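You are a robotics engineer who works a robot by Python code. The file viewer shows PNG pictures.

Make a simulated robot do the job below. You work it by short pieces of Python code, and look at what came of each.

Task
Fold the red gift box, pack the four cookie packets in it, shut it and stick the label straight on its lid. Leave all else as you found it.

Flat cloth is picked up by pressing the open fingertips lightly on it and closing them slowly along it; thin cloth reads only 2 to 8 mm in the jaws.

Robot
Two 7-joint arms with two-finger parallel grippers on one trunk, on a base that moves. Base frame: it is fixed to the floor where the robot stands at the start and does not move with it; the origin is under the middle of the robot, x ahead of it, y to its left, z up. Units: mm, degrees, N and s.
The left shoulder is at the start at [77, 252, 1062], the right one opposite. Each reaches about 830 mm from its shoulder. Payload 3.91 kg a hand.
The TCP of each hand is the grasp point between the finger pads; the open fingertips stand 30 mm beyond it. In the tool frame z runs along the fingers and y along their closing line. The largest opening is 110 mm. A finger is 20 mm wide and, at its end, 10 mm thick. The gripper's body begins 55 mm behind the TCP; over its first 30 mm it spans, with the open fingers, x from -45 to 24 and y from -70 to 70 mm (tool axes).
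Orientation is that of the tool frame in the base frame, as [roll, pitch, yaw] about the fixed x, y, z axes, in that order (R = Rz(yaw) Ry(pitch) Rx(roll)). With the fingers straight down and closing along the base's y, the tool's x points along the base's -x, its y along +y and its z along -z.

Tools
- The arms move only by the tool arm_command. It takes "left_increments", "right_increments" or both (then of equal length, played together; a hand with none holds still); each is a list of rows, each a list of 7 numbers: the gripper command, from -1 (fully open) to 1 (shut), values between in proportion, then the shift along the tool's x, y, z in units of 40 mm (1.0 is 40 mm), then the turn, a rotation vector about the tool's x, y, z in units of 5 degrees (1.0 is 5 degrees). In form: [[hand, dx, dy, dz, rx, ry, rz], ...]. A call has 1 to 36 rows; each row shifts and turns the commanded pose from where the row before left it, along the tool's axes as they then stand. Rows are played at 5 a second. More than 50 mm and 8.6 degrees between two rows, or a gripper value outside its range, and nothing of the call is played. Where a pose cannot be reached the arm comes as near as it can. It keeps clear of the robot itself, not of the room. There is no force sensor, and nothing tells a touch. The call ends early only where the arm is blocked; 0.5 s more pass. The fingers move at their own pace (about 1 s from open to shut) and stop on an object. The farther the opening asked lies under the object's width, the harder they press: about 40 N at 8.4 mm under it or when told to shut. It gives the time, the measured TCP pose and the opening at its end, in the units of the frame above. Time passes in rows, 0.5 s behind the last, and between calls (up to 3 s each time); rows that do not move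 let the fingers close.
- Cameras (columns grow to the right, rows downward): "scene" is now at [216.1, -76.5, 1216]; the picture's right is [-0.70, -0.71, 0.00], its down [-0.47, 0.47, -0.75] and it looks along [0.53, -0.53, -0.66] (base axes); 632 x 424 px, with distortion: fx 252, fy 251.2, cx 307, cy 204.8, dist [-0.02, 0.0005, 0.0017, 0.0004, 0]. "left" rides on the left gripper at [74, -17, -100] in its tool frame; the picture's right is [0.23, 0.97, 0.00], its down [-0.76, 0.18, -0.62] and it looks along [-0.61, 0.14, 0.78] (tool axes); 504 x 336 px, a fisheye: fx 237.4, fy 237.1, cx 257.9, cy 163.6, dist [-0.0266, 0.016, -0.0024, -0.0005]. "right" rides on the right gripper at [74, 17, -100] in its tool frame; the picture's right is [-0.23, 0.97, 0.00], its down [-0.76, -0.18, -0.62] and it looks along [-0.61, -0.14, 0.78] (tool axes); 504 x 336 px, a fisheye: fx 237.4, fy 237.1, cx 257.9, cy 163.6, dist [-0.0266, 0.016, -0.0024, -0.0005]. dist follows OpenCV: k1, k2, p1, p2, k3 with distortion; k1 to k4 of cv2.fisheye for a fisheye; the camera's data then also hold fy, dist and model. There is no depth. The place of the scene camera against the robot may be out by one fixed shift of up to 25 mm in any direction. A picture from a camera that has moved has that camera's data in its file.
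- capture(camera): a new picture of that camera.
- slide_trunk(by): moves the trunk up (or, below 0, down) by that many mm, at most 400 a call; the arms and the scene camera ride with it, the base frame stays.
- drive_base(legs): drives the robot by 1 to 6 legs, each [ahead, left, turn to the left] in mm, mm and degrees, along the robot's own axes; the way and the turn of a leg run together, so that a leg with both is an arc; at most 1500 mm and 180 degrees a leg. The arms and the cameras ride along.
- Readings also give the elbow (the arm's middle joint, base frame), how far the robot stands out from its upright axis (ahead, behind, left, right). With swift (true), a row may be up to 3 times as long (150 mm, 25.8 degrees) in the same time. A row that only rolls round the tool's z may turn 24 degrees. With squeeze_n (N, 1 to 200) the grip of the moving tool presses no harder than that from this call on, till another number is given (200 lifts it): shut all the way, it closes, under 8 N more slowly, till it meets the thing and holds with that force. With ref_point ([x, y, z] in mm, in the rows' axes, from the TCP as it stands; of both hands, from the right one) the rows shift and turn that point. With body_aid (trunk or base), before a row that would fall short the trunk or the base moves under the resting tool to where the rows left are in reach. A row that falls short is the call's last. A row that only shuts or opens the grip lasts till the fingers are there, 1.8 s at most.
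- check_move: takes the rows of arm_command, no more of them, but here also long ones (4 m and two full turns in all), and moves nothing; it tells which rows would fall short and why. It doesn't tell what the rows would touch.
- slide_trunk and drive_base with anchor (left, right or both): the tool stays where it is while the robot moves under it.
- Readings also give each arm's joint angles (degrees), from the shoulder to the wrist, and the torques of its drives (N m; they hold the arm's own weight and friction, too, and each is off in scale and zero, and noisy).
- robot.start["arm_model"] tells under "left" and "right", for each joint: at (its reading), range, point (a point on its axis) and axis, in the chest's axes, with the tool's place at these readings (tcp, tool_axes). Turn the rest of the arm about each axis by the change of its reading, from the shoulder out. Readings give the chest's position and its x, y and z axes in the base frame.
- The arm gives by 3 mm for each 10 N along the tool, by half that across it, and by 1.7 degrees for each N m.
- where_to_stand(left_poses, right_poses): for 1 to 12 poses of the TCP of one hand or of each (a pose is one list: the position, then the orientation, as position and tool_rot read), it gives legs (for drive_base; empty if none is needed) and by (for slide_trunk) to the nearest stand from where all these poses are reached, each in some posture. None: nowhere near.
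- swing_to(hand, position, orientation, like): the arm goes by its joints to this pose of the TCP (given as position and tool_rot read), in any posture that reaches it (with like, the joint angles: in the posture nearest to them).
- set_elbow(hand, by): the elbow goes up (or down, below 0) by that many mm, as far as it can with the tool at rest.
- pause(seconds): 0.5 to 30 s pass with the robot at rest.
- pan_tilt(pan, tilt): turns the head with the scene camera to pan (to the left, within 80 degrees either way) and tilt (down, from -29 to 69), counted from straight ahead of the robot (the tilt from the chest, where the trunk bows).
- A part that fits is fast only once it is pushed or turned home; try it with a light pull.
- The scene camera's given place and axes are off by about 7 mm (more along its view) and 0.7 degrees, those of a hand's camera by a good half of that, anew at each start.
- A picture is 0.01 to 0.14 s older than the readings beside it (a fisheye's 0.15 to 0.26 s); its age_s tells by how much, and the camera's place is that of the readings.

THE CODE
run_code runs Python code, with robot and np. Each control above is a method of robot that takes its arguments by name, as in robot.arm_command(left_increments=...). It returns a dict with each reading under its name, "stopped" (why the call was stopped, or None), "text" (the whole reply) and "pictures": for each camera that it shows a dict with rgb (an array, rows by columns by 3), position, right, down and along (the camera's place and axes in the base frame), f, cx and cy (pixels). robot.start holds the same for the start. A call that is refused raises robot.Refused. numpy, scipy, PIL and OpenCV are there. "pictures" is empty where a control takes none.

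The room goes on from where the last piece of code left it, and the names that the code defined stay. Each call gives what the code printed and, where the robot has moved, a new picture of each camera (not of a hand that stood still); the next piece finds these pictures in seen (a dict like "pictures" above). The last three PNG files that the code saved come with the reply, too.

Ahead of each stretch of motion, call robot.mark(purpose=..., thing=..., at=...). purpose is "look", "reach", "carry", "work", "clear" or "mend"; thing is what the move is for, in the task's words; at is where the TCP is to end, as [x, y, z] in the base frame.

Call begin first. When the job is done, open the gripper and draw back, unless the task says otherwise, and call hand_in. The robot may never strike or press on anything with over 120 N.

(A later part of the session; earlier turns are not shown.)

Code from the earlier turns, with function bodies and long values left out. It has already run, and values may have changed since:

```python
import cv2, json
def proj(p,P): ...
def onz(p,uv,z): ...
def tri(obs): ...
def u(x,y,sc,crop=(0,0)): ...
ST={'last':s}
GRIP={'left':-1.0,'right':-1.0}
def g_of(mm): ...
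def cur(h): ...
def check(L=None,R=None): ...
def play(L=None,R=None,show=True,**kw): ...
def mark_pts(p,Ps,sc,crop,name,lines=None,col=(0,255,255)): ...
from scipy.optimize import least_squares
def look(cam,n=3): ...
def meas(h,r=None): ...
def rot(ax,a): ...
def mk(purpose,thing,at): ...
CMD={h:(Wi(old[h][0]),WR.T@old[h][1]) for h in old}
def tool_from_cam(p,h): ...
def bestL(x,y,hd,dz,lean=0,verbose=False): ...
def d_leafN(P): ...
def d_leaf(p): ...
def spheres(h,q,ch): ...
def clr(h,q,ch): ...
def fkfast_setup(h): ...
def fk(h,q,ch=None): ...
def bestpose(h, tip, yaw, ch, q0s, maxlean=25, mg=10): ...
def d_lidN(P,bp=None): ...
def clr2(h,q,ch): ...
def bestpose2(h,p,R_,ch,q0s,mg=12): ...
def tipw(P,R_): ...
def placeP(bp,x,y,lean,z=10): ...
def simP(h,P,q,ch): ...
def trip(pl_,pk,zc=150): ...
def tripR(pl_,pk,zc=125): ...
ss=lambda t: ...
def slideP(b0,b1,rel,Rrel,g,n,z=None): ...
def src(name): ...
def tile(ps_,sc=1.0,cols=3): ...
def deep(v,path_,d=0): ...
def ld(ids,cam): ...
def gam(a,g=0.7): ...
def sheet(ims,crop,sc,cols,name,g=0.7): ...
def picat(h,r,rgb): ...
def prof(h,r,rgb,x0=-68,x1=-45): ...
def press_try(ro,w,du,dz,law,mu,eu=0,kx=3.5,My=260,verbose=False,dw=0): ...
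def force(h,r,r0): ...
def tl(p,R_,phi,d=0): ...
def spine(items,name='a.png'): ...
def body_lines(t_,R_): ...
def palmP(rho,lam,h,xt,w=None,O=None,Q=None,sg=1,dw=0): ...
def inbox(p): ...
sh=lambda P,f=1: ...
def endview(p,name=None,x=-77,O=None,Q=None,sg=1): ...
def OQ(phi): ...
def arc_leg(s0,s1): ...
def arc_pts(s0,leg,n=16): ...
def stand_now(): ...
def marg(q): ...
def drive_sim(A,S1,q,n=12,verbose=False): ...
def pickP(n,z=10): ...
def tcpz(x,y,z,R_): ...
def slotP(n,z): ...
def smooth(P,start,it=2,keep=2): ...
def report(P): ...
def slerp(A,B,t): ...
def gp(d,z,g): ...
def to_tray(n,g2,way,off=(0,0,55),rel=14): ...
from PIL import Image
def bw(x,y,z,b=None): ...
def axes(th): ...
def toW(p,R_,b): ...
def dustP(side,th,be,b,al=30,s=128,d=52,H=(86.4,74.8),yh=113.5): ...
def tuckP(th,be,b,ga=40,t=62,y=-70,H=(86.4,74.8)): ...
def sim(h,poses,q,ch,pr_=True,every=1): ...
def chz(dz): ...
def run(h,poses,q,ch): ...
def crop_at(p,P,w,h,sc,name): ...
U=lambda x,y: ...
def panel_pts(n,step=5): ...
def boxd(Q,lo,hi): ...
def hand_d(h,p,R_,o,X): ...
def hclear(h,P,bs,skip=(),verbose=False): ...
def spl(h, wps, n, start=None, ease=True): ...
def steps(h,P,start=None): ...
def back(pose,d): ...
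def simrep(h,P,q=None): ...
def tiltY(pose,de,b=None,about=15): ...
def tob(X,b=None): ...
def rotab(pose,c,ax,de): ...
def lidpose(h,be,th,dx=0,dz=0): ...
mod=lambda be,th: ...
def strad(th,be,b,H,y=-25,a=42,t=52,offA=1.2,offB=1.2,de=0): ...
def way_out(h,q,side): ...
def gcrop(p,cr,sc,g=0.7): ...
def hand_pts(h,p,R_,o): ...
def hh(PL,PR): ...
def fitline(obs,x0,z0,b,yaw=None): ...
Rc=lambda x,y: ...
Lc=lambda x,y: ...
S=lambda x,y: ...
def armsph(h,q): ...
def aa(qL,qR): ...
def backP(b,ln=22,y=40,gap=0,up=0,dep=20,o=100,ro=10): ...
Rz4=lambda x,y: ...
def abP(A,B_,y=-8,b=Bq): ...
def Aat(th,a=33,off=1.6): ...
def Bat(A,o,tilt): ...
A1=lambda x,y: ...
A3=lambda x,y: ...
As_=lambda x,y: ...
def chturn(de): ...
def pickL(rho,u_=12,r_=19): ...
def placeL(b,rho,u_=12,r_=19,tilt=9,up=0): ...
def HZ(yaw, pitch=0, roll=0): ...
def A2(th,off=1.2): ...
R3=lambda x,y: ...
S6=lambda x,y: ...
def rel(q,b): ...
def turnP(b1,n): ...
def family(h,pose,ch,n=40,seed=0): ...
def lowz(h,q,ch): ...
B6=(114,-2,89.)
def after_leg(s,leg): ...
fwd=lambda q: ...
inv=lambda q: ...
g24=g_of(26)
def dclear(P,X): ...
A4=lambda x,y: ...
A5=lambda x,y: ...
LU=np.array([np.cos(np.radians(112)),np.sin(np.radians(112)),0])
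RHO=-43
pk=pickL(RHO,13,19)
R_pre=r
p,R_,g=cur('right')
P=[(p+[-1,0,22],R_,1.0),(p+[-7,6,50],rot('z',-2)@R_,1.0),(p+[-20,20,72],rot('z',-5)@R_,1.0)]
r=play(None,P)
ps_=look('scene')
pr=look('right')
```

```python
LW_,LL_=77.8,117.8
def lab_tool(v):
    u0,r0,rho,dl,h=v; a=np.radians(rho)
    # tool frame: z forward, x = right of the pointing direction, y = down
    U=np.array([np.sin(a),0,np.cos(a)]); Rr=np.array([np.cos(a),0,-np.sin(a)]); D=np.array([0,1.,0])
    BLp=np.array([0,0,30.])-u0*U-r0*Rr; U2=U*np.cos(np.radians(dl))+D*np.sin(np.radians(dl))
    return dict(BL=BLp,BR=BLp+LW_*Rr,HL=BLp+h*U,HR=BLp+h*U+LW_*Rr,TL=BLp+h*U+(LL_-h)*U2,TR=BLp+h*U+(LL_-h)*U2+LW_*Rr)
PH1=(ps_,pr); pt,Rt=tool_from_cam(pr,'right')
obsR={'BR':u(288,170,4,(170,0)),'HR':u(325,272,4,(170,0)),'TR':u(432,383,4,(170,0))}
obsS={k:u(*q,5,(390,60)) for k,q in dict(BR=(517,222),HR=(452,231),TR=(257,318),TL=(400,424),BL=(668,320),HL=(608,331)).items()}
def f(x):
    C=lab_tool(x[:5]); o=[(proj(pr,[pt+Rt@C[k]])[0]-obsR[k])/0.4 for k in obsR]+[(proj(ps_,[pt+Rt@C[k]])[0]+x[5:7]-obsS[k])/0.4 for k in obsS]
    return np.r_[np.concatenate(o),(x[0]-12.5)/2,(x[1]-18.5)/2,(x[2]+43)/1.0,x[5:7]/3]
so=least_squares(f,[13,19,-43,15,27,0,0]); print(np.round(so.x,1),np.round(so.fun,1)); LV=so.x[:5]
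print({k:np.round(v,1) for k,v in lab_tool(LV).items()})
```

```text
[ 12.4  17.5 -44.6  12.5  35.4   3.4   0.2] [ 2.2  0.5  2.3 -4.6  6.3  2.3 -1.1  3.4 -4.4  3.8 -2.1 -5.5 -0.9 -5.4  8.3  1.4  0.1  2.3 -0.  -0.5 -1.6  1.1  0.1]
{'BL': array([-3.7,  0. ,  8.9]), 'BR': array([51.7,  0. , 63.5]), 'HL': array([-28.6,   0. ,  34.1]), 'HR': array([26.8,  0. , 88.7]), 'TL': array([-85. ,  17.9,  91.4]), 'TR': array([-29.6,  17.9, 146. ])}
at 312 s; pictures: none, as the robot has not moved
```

```python
def f(x):
    C=lab_tool(x[:5]); o=[(proj(pr,[pt+Rt@C[k]])[0]+x[5:7]-obsR[k])/0.4 for k in obsR]
    return np.r_[np.concatenate(o),(x[0]-12.5)/1.5,(x[1]-18.5)/1.5,(x[2]+43)/0.7,x[5:7]/1]
so=least_squares(f,[13,19,-43,15,27,0,0]); print(np.round(so.x,1),np.round(so.fun,1)); LV=so.x[:5]
print({k:np.round(v,1) for k,v in lab_tool(LV).items()})
pl=look('left'); Image.fromarray(gcrop(pl,(100,0,400,210),4,0.7)).save('a.png'); Image.fromarray(gcrop(ps_,(245,130,385,270),7,0.7)).save('b.png')
```

```text
[ 13.   18.2 -43.4  12.   39.2  -0.9   0.3] [-0.9  0.6  1.3 -0.5 -0.  -0.1  0.4 -0.2 -0.6 -0.9  0.3]
{'BL': array([-4.3,  0. ,  8. ]), 'BR': array([52.2,  0. , 61.5]), 'HL': array([-31.2,   0. ,  36.5]), 'HR': array([25.2,  0. , 90. ]), 'TL': array([-84.1,  16.3,  92.3]), 'TR': array([-27.6,  16.3, 145.8])}
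at 312 s; pictures: a.png, b.png
```

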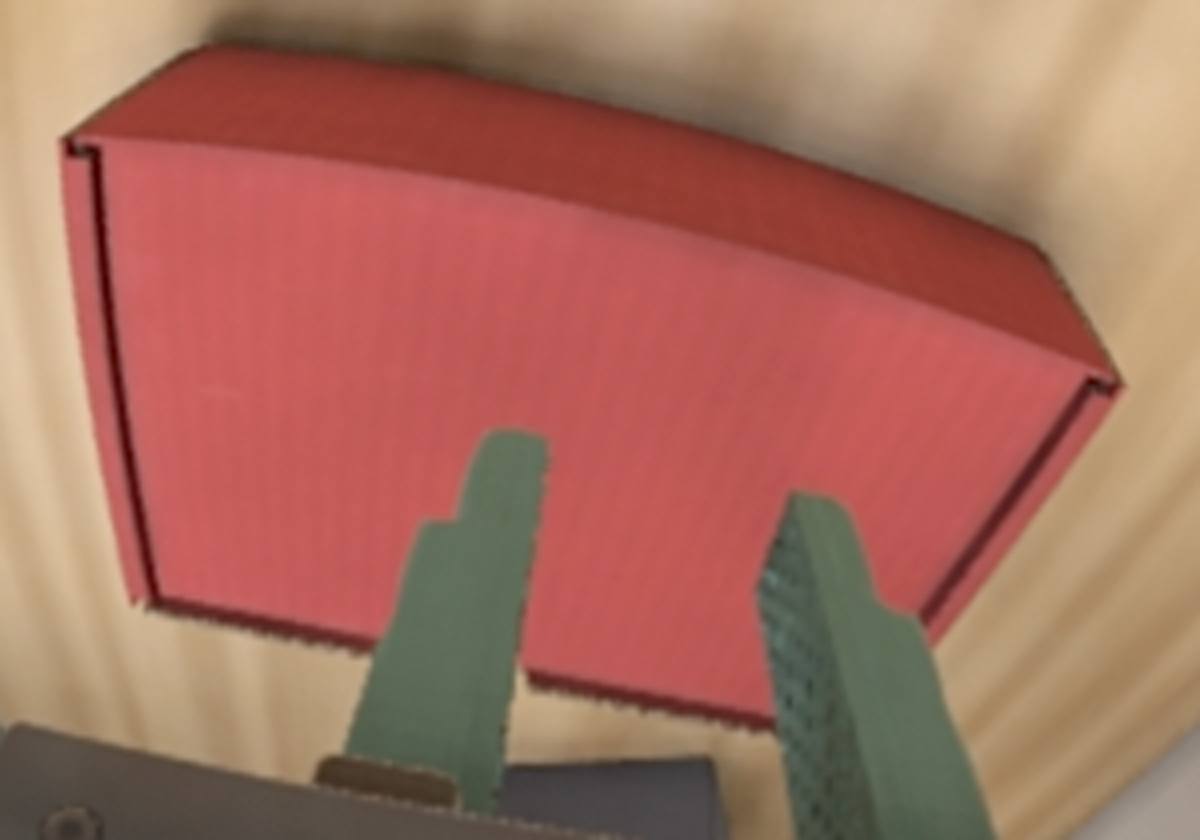

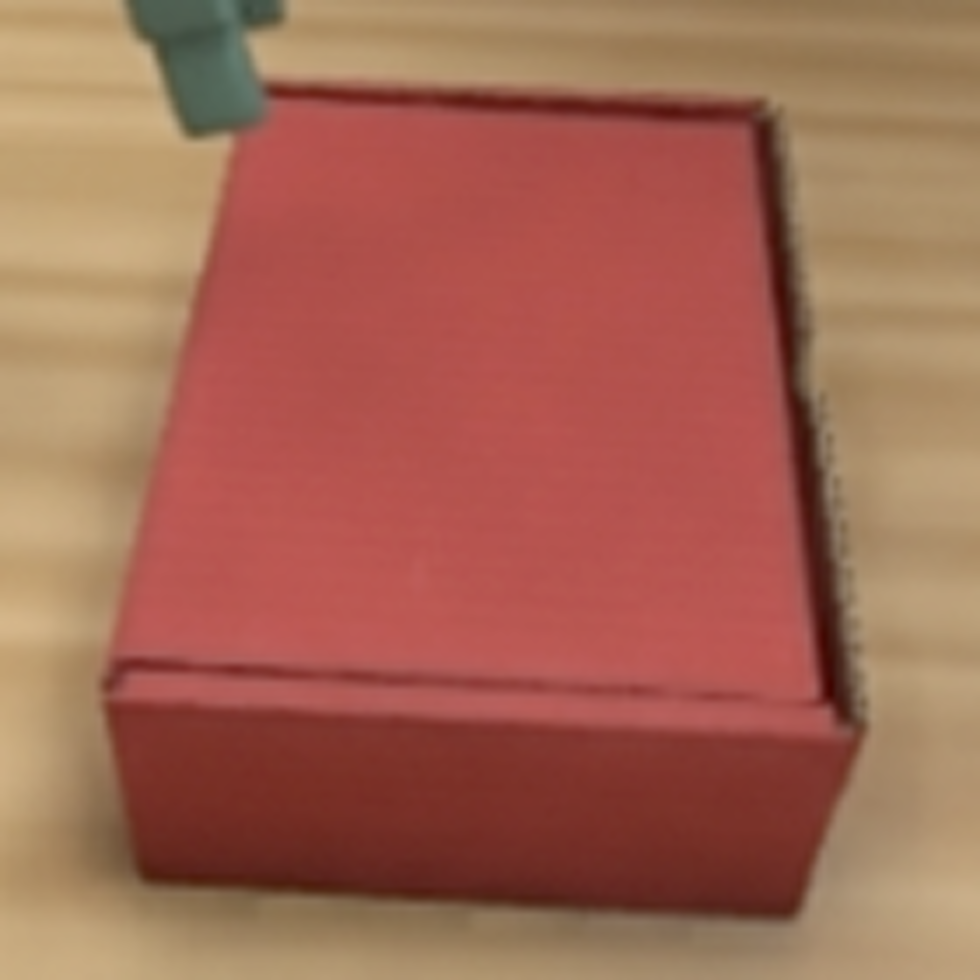

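```python
L4=lambda x,y:(pl,u(x,y,4,(100,0))); S7=lambda x,y:(ps_,u(x,y,7,(245,130)))
for nm,o,z in [('BL',L4(102,147),75.5),('BR',L4(1092,378),75.5),('FL',L4(158,598),73),('F',L4(375,636),73),('F',L4(530,669),73),('F',L4(770,710),73),('R',L4(920,612),73.5),('wallL back',L4(62,140),75.5),('wallL front',L4(131,603),75.5),('wallR back',L4(1126,384),75.5),
  ('Ftop',L4(200,616),73.5),('Ftop',L4(740,722),73.5),('Bbot',L4(205,44),0),('Bbot',L4(1040,243),0),
  ('s BL',S7(122,657),75.5),('s FL',S7(825,697),73),('s FR',S7(755,124),73),('s R',S7(280,98),75),('s bot',S7(140,882),0),('s bot',S7(798,919),0)]: print(nm,np.round(tob(onz(*o,z),B6),1))
print(np.round(tob(tri([L4(158,598),S7(825,697)])[0],B6),1),np.round(tob(tri([L4(102,147),S7(122,657)])[0],B6),1))
print(tool_from_cam(pl,'left')[0]-CMD['left'][0],pt-CMD['right'][0])
```

```text
BL [ 83.2 110.1  75.5]
BR [  78.7 -113.9   75.5]
FL [-70.7 115.   73. ]
F [-68.6  41.2  73. ]
F [-70.6  -8.   73. ]
F [-69.  -85.8  73. ]
R [ -10.5 -110.8   73.5]
wallL back [ 84.6 120.5  75.5]
wallL front [-72.7 124.4  75.5]
wallR back [  80.5 -122.9   75.5]
Ftop [-75.1 100.3  73.5]
Ftop [-77.6 -78.4  73.5]
Bbot [ 83.3 120.2   0. ]
Bbot [  79.  -124.1    0. ]
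s BL [ 76.4 112.8  75.5]
s FL [-77.5 114.2  73. ]
s FR [ -80.9 -111.5   73. ]
s R [  65.9 -114.4   75. ]
s bot [ 79.4 122.2   0. ]
s bot [-82.  124.7  -0. ]
[-75.8 115.5  71.7] [ 79.3 111.3  72. ]
[-0.06 -0.47  0.08] [ 2.36  1.63 -1.57]
at 312 s; pictures: none, as the robot has not moved
```

```python
for n in ['placeL','lab_tool','HZ','T','spl','path','steps','simrep','hclear','hand_d','play','check','mk','force','look','show','gcrop','mark_pts','ortho','proj','onz','tri','tool_from_cam','bw','tob','toW','rotab','back','hh','aa','dclear','cur','g_of']:
    try:
        print(src(n))
    except Exception as e:
        print(n,'ERR',e)
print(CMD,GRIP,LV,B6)
```

```text
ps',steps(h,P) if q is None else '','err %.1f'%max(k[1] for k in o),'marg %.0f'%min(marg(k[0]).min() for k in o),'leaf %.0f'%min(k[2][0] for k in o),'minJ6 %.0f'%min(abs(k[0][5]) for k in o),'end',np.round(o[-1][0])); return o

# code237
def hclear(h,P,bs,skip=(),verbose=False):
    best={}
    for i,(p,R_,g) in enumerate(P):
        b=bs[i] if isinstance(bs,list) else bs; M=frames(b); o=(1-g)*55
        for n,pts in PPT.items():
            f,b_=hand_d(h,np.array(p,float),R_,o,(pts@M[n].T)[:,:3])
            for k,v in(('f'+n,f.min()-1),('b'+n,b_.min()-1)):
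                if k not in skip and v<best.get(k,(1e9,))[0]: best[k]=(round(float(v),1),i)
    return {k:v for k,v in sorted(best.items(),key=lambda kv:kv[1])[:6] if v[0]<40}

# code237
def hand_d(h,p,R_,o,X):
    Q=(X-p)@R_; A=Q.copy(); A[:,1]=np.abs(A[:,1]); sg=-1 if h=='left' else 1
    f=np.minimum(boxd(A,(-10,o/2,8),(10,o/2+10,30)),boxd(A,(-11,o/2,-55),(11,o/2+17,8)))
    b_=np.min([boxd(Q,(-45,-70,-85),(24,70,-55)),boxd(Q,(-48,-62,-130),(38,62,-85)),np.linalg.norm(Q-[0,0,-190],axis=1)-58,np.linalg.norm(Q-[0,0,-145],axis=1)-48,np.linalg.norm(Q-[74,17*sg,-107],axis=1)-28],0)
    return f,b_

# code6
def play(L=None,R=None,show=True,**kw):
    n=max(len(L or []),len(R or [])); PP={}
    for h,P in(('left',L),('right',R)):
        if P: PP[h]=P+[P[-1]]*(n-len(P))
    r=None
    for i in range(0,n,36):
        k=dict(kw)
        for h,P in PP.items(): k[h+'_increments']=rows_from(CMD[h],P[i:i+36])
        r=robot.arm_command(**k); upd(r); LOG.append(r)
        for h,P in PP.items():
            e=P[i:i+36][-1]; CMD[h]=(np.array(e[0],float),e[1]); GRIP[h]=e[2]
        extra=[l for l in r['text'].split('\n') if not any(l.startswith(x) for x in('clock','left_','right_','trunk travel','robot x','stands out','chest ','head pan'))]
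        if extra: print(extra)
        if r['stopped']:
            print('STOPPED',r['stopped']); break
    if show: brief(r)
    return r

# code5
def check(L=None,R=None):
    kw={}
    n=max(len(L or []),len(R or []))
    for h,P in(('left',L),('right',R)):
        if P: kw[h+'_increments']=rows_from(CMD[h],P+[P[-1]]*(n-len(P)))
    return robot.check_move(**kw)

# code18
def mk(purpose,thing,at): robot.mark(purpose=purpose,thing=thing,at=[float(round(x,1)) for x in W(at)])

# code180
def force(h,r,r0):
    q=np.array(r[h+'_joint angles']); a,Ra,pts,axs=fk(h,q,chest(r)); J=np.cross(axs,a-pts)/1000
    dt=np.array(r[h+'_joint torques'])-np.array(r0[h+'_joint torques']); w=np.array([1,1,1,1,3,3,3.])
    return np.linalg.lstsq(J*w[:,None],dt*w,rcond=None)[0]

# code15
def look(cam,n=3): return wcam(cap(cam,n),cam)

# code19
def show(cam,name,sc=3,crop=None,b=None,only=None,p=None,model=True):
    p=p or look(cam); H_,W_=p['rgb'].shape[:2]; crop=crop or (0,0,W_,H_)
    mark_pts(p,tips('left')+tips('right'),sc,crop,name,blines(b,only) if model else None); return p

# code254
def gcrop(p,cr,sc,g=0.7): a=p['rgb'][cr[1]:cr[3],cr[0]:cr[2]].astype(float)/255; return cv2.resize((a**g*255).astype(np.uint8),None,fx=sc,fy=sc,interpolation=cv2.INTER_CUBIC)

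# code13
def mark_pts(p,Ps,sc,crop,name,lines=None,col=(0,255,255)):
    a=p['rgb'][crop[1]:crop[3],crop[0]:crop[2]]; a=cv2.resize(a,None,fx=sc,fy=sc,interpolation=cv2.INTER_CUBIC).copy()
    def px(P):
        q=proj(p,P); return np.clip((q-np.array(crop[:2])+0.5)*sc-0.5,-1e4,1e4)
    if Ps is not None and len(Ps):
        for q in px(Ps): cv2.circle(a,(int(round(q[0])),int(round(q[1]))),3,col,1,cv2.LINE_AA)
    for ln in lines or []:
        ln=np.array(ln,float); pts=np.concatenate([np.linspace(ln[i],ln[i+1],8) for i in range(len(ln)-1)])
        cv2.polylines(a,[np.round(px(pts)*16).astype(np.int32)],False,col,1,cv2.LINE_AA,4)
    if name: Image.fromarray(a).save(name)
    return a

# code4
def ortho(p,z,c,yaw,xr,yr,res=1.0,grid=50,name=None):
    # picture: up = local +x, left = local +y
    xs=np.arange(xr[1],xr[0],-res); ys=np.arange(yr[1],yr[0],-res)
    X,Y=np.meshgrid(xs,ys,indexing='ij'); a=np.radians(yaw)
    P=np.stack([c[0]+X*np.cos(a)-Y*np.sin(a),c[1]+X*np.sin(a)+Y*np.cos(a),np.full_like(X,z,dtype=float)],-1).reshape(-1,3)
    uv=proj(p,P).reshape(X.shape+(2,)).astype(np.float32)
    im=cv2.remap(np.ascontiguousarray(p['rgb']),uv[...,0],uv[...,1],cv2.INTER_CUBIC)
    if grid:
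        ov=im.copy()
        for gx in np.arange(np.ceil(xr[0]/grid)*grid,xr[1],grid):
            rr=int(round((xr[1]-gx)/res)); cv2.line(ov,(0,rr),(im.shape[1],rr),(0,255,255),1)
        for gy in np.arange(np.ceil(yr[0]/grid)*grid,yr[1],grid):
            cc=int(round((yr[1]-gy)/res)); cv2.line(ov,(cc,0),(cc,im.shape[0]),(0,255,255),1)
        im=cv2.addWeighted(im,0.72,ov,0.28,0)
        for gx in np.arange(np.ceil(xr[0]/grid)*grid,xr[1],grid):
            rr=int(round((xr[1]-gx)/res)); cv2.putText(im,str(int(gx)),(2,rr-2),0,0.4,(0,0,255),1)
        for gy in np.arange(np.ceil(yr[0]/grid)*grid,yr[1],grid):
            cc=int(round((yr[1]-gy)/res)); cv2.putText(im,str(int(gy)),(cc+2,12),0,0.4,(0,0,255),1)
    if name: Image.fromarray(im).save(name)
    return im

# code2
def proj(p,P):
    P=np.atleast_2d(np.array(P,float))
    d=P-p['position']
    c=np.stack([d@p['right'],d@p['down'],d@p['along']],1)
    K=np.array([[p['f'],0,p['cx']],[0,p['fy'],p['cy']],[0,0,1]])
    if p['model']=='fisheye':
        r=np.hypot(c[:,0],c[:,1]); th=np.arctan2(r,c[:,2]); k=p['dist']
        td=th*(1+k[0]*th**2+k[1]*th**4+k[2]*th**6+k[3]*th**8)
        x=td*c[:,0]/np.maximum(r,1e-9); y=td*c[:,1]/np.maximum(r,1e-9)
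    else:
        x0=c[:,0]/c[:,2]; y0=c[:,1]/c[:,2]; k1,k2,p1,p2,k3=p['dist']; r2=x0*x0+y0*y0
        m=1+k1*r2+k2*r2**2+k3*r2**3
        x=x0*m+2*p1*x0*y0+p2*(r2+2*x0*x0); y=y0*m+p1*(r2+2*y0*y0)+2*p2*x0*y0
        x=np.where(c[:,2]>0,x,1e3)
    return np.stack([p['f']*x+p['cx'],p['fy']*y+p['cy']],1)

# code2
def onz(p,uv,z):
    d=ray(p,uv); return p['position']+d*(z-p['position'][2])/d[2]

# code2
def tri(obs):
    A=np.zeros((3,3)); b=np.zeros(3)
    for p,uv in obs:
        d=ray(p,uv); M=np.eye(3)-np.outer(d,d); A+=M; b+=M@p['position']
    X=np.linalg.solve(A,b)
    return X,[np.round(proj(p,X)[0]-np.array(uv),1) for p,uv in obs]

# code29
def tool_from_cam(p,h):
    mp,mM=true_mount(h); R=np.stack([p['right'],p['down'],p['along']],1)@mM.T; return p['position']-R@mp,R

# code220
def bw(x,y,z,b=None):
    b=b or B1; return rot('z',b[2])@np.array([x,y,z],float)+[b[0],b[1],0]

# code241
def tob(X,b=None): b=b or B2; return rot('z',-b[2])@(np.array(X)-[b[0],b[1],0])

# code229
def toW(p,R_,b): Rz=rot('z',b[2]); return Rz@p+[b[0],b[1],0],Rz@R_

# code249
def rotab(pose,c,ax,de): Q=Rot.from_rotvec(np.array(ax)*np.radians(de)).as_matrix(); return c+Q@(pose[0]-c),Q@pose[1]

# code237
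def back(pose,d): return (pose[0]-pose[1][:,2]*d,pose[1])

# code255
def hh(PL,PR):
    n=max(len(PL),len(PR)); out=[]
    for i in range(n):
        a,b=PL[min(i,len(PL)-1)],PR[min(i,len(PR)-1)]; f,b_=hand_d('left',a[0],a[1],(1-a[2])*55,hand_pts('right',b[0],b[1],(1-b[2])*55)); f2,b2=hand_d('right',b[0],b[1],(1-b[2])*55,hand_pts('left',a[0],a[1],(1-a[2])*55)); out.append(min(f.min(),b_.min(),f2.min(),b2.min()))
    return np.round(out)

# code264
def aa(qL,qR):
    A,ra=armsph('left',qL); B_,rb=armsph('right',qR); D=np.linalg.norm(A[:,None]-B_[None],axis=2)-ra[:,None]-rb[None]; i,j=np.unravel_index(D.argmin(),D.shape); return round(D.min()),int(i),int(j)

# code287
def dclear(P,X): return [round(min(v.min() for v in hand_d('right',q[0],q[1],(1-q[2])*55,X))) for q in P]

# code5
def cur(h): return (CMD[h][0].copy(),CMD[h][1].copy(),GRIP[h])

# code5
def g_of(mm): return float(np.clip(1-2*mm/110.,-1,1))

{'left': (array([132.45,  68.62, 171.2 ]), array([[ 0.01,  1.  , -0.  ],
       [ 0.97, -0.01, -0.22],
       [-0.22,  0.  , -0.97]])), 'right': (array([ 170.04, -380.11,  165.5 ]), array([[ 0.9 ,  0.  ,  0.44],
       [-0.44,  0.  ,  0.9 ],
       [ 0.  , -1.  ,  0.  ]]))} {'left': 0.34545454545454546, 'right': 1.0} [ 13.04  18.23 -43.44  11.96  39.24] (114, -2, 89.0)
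at 312 s; pictures: none, as the robot has not moved
```

```python
for n in ['placeL','lab_tool','HZ','T','spl','path','steps','simrep','hand_pts']:
    try:
        print(src(n))
    except Exception as e:
        print(n,'ERR',e)
ps=look('scene'); pl=look('left'); pr=look('right')
Image.fromarray(gcrop(ps,(0,0,632,424),2,0.8)).save('s.png')
Image.fromarray(gcrop(pl,(0,0,504,336),2,0.8)).save('l.png')
Image.fromarray(gcrop(pr,(0,0,504,336),2,0.8)).save('r.png')
```

```text
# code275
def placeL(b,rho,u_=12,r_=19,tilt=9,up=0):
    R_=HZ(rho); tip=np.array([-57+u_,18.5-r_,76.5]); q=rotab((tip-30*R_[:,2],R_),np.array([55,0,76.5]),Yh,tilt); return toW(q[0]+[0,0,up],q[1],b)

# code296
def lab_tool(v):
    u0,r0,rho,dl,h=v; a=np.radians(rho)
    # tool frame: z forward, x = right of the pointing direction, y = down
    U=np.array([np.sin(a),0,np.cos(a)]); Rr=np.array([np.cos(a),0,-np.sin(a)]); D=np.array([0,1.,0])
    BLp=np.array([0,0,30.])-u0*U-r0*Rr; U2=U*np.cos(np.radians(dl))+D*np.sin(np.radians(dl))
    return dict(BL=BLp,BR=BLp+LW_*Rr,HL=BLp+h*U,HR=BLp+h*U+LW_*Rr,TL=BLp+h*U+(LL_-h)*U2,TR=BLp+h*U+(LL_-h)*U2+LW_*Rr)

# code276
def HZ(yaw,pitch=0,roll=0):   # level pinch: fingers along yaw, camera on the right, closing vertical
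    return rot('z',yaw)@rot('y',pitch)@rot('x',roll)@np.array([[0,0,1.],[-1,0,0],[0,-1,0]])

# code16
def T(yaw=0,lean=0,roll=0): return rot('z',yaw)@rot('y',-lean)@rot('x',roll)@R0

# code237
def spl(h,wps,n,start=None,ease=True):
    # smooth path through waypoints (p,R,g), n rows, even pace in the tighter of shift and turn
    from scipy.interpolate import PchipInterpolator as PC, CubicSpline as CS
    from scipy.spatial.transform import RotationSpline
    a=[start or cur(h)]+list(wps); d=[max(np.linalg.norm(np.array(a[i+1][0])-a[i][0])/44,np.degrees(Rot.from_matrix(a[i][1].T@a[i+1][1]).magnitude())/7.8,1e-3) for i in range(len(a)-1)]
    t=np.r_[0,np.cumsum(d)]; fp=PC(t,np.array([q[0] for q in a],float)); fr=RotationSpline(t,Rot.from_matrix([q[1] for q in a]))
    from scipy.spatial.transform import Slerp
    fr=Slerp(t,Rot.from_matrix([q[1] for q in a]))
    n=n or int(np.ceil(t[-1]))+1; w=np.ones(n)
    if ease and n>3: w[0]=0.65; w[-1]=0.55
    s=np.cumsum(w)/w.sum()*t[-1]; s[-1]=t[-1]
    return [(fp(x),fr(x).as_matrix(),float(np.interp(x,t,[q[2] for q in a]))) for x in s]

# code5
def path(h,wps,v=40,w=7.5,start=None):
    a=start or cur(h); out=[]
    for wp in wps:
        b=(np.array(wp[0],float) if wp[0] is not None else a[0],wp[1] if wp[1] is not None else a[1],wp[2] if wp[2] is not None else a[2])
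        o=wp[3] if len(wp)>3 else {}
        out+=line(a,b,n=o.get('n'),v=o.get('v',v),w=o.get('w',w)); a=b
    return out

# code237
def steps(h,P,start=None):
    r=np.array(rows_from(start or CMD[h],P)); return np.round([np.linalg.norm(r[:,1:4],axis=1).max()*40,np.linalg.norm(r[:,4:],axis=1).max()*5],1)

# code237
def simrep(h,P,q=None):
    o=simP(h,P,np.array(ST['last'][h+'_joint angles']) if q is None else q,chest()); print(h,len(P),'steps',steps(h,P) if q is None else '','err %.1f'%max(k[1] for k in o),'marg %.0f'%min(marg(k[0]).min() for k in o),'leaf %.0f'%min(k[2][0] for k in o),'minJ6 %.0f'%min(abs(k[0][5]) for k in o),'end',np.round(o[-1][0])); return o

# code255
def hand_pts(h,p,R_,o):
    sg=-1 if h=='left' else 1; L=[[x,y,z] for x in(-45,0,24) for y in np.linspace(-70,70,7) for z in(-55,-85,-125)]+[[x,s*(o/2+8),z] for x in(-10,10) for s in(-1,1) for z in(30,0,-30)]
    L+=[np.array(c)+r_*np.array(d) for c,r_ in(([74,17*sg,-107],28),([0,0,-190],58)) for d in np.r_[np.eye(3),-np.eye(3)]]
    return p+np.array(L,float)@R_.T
at 312 s; pictures: s.png, l.png, r.png
```

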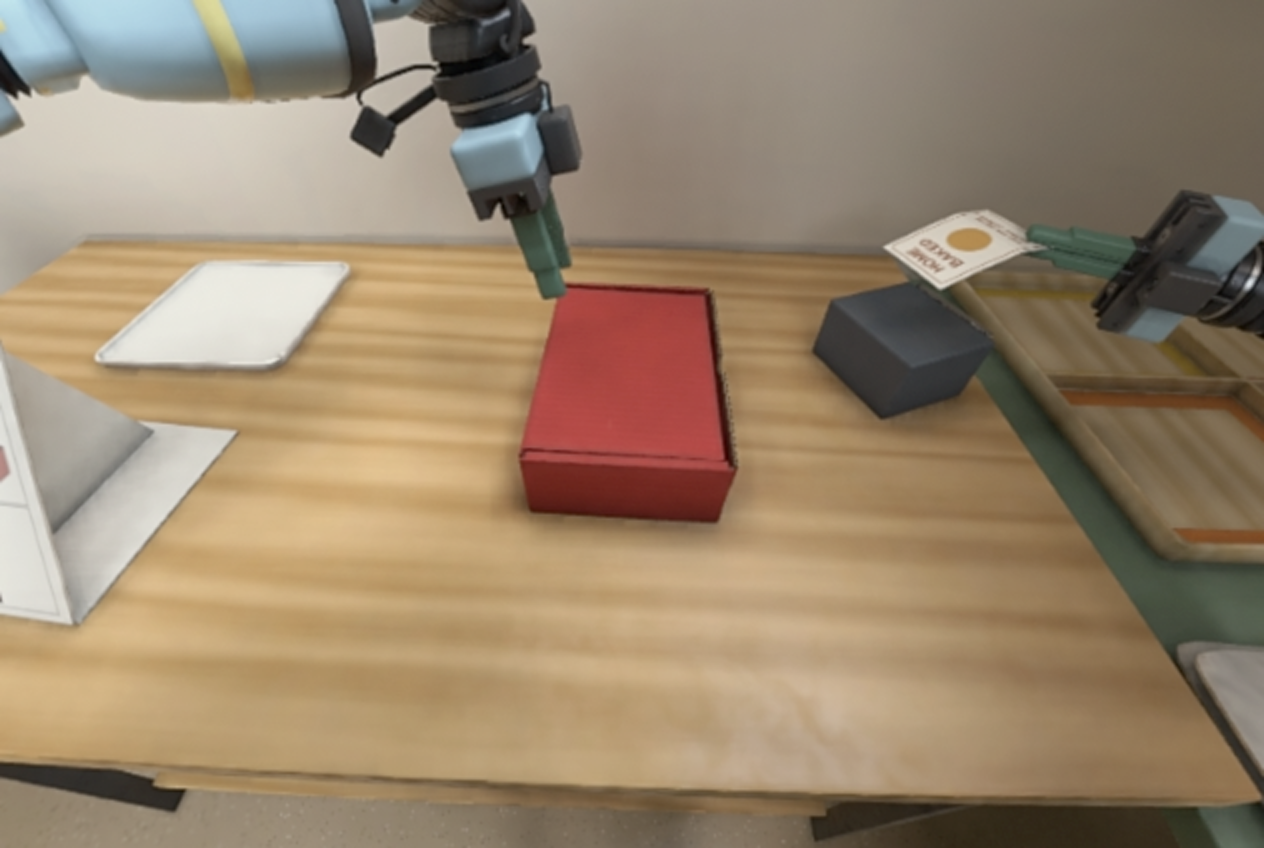

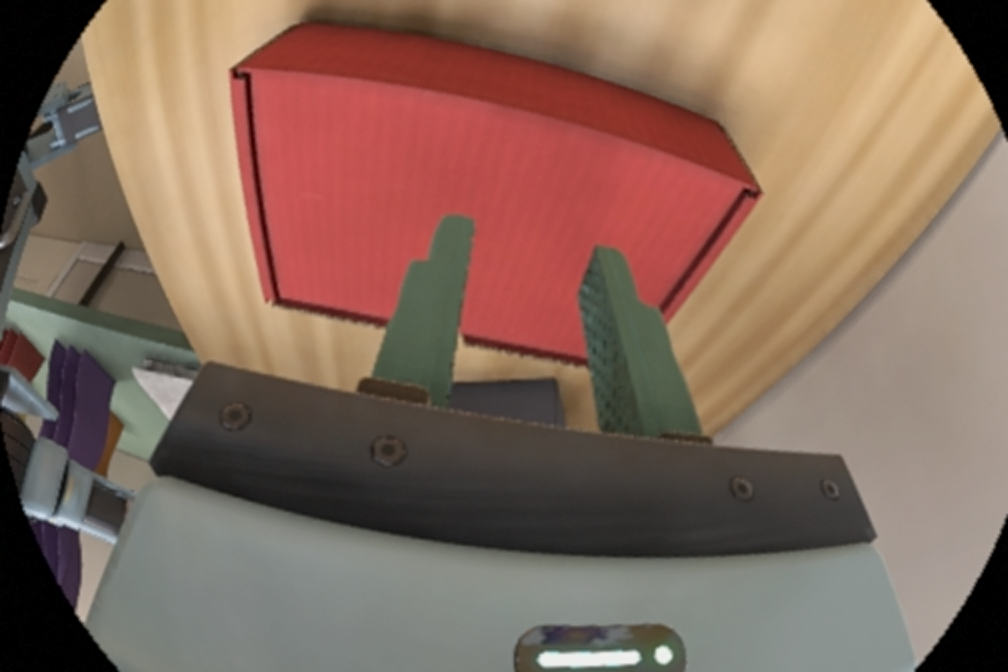

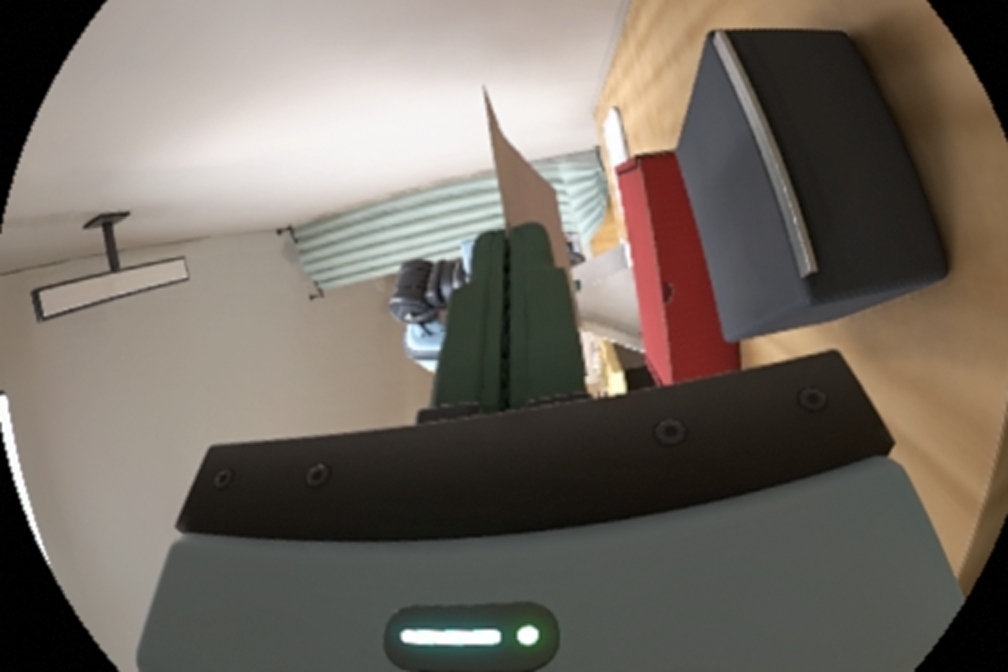

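```python
import os
fs=sorted(os.listdir('pics'))
sc_=sorted([f for f in fs if f.endswith('scene.png')],key=lambda f:int(f.split('_')[0]))
print(len(sc_),[f.split('_')[0] for f in sc_[:60]])
sel=sc_[0:96:6]
ims=[np.array(Image.open('pics/'+f).convert('RGB').resize((395,265))) for f in sel]
for i,f in zip(ims,sel): cv2.putText(i,f,(5,20),0,0.6,(255,255,0),2)
Image.fromarray(np.vstack([np.hstack(ims[i*4:i*4+4]) for i in range(4)])).save('a.png')
```

```text
565 ['000', '001', '003', '005', '007', '008', '009', '010', '011', '012', '013', '014', '016', '017', '018', '019', '022', '023', '024', '025', '026', '027', '039', '043', '050', '051', '052', '054', '055', '056', '057', '058', '059', '074', '081', '082', '083', '084', '085', '086', '087', '088', '106', '115', '129', '137', '142', '150', '157', '158', '159', '164', '165', '166', '167', '168', '169', '178', '179', '180']
at 312 s; pictures: a.png
```

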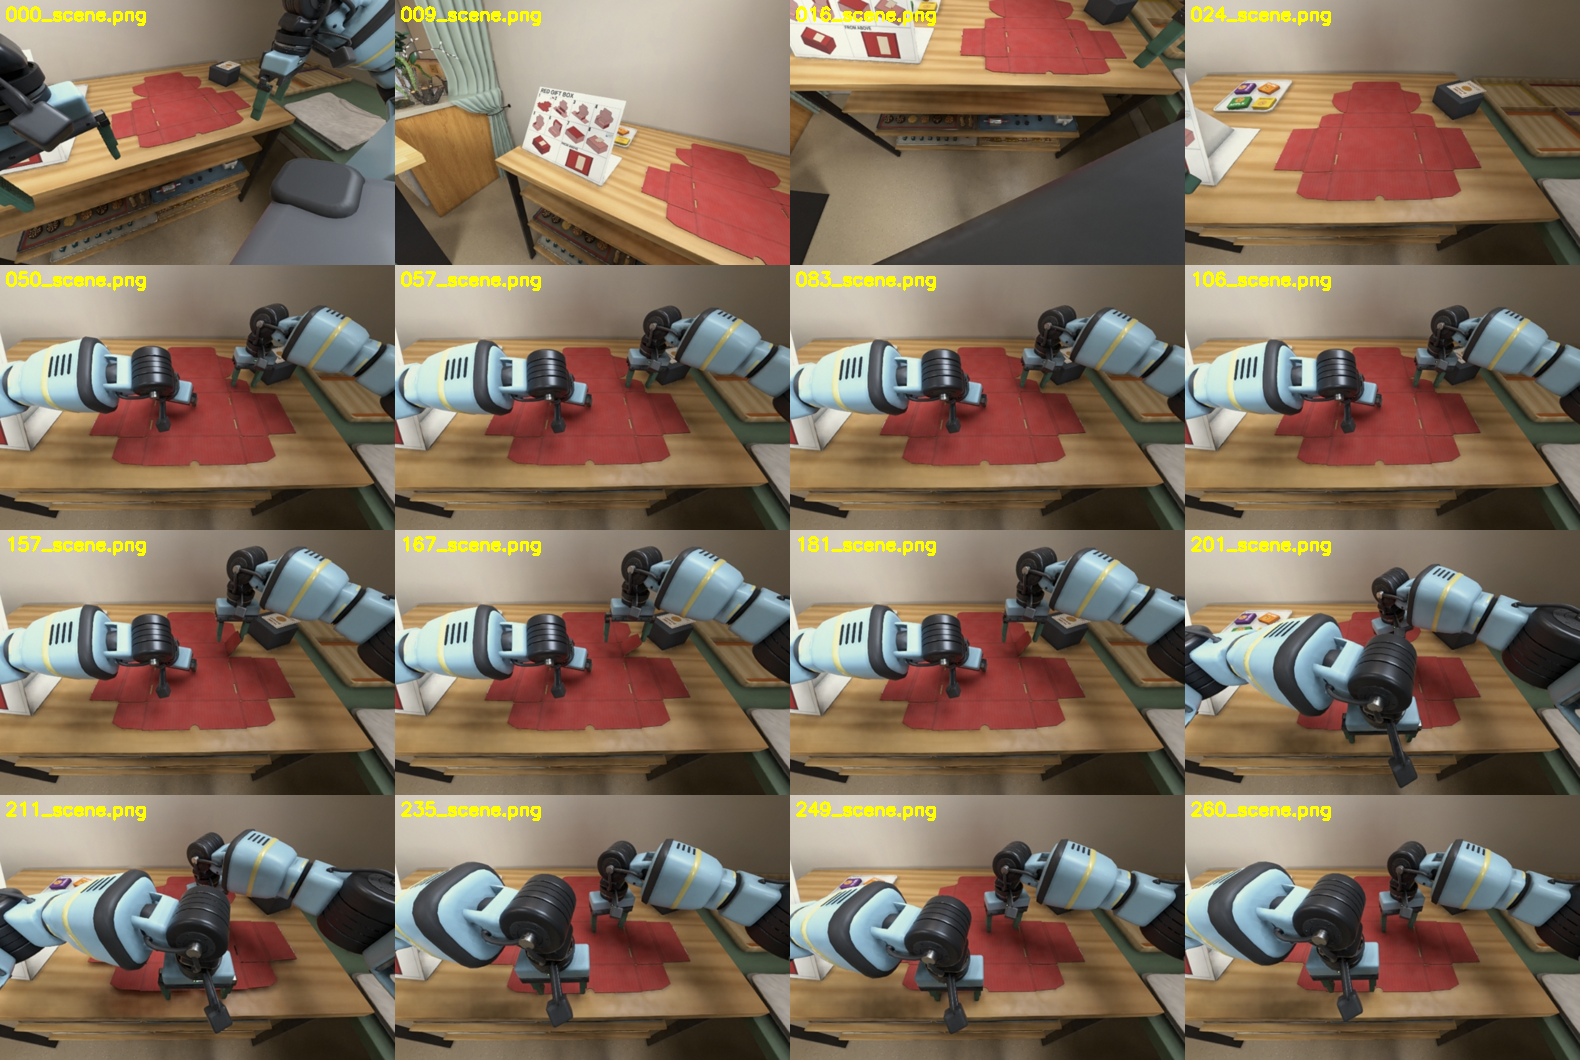

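```python
a=np.mean([np.array(Image.open('pics/%s_scene.png'%k).convert('RGB')).astype(float) for k in ('016','017','018')],0)
b=np.array(Image.open('pics/016_scene.png').convert('RGB'))
Image.fromarray(cv2.resize(b[0:130,0:260],None,fx=6,fy=6,interpolation=cv2.INTER_CUBIC)).save('a.png')
b=np.array(Image.open('pics/009_scene.png').convert('RGB'))
Image.fromarray(cv2.resize(b[125:305,190:390],None,fx=6,fy=6,interpolation=cv2.INTER_CUBIC)).save('b.png')
```

```text
at 312 s; pictures: a.png, b.png
```

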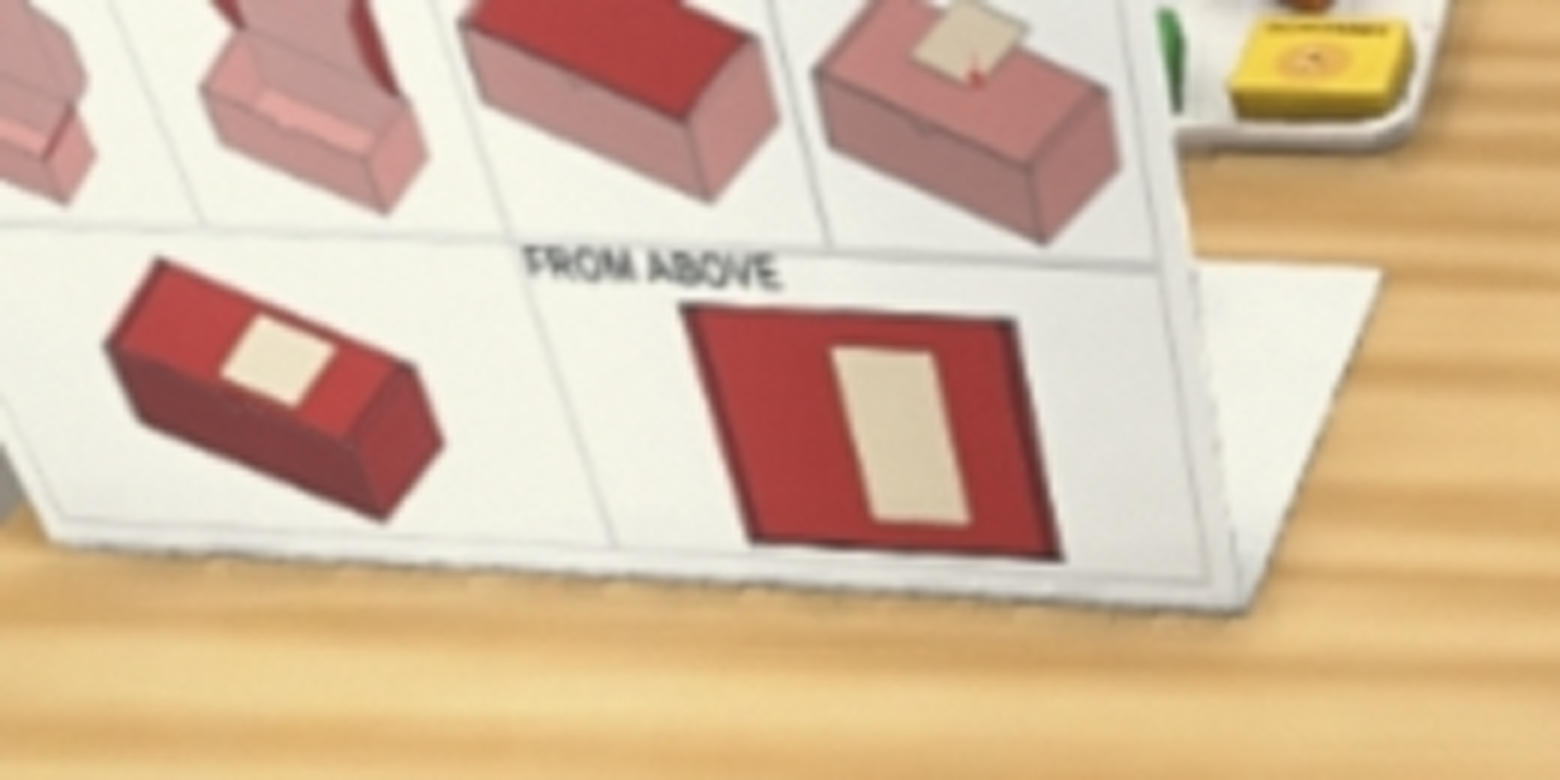

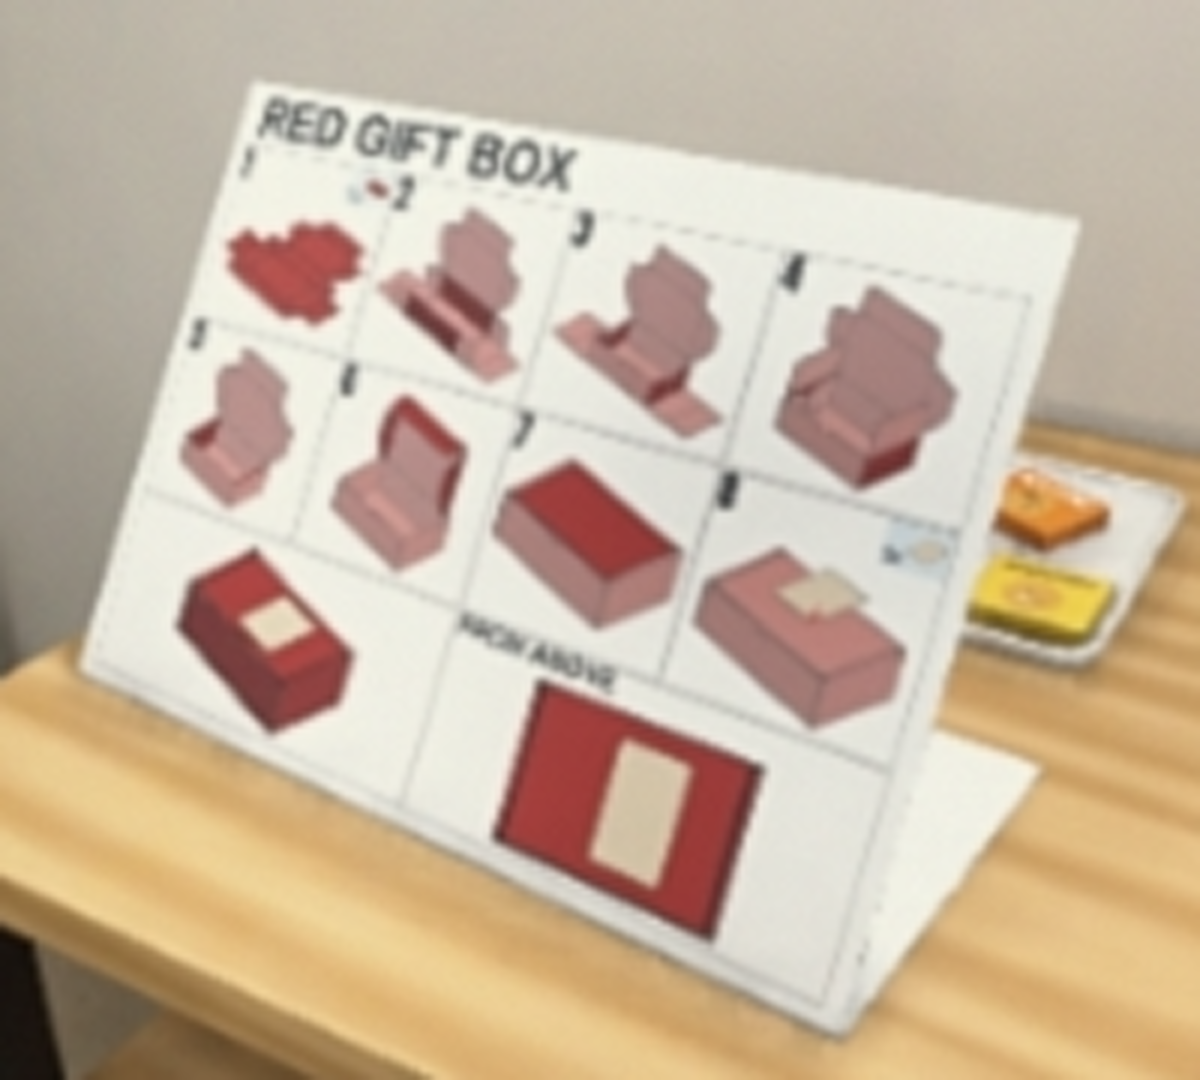

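```python
def boxl(p,R_,lo,hi):
    c=lambda i,j,k: p+R_@np.array([(lo,hi)[i][0],(lo,hi)[j][1],(lo,hi)[k][2]],float)
    return [[c(0,0,k),c(1,0,k),c(1,1,k),c(0,1,k),c(0,0,k)] for k in(0,1)]+[[c(i,j,0),c(i,j,1)] for i in(0,1) for j in(0,1)]
pR,RR=meas('right')[:2] if isinstance(meas('right'),tuple) else CMD['right']
pL_,RL_=meas('left')[:2]
print(pR,pL_)
A=mark_pts(ps,None,8,(490,80,632,190),None,boxl(pR,RR,(-24,-70,-85),(24,70,-55))+boxl(pR,RR,(-45,-20,-110),(-24,20,-65)))
A0=gcrop(ps,(490,80,632,190),8,0.6)
Image.fromarray(np.vstack([A0,A])).save('a.png')
A=mark_pts(ps,None,8,(200,30,310,160),None,boxl(pL_,RL_,(-24,-70,-85),(24,70,-55))+boxl(pL_,RL_,(-45,-20,-110),(-24,20,-65)))
A0=gcrop(ps,(200,30,310,160),8,0.6)
Image.fromarray(np.hstack([A0,A])).save('b.png')
```

```text
[ 172.58 -379.8   165.9 ] [133.59  68.99 170.4 ]
at 312 s; pictures: a.png, b.png
```

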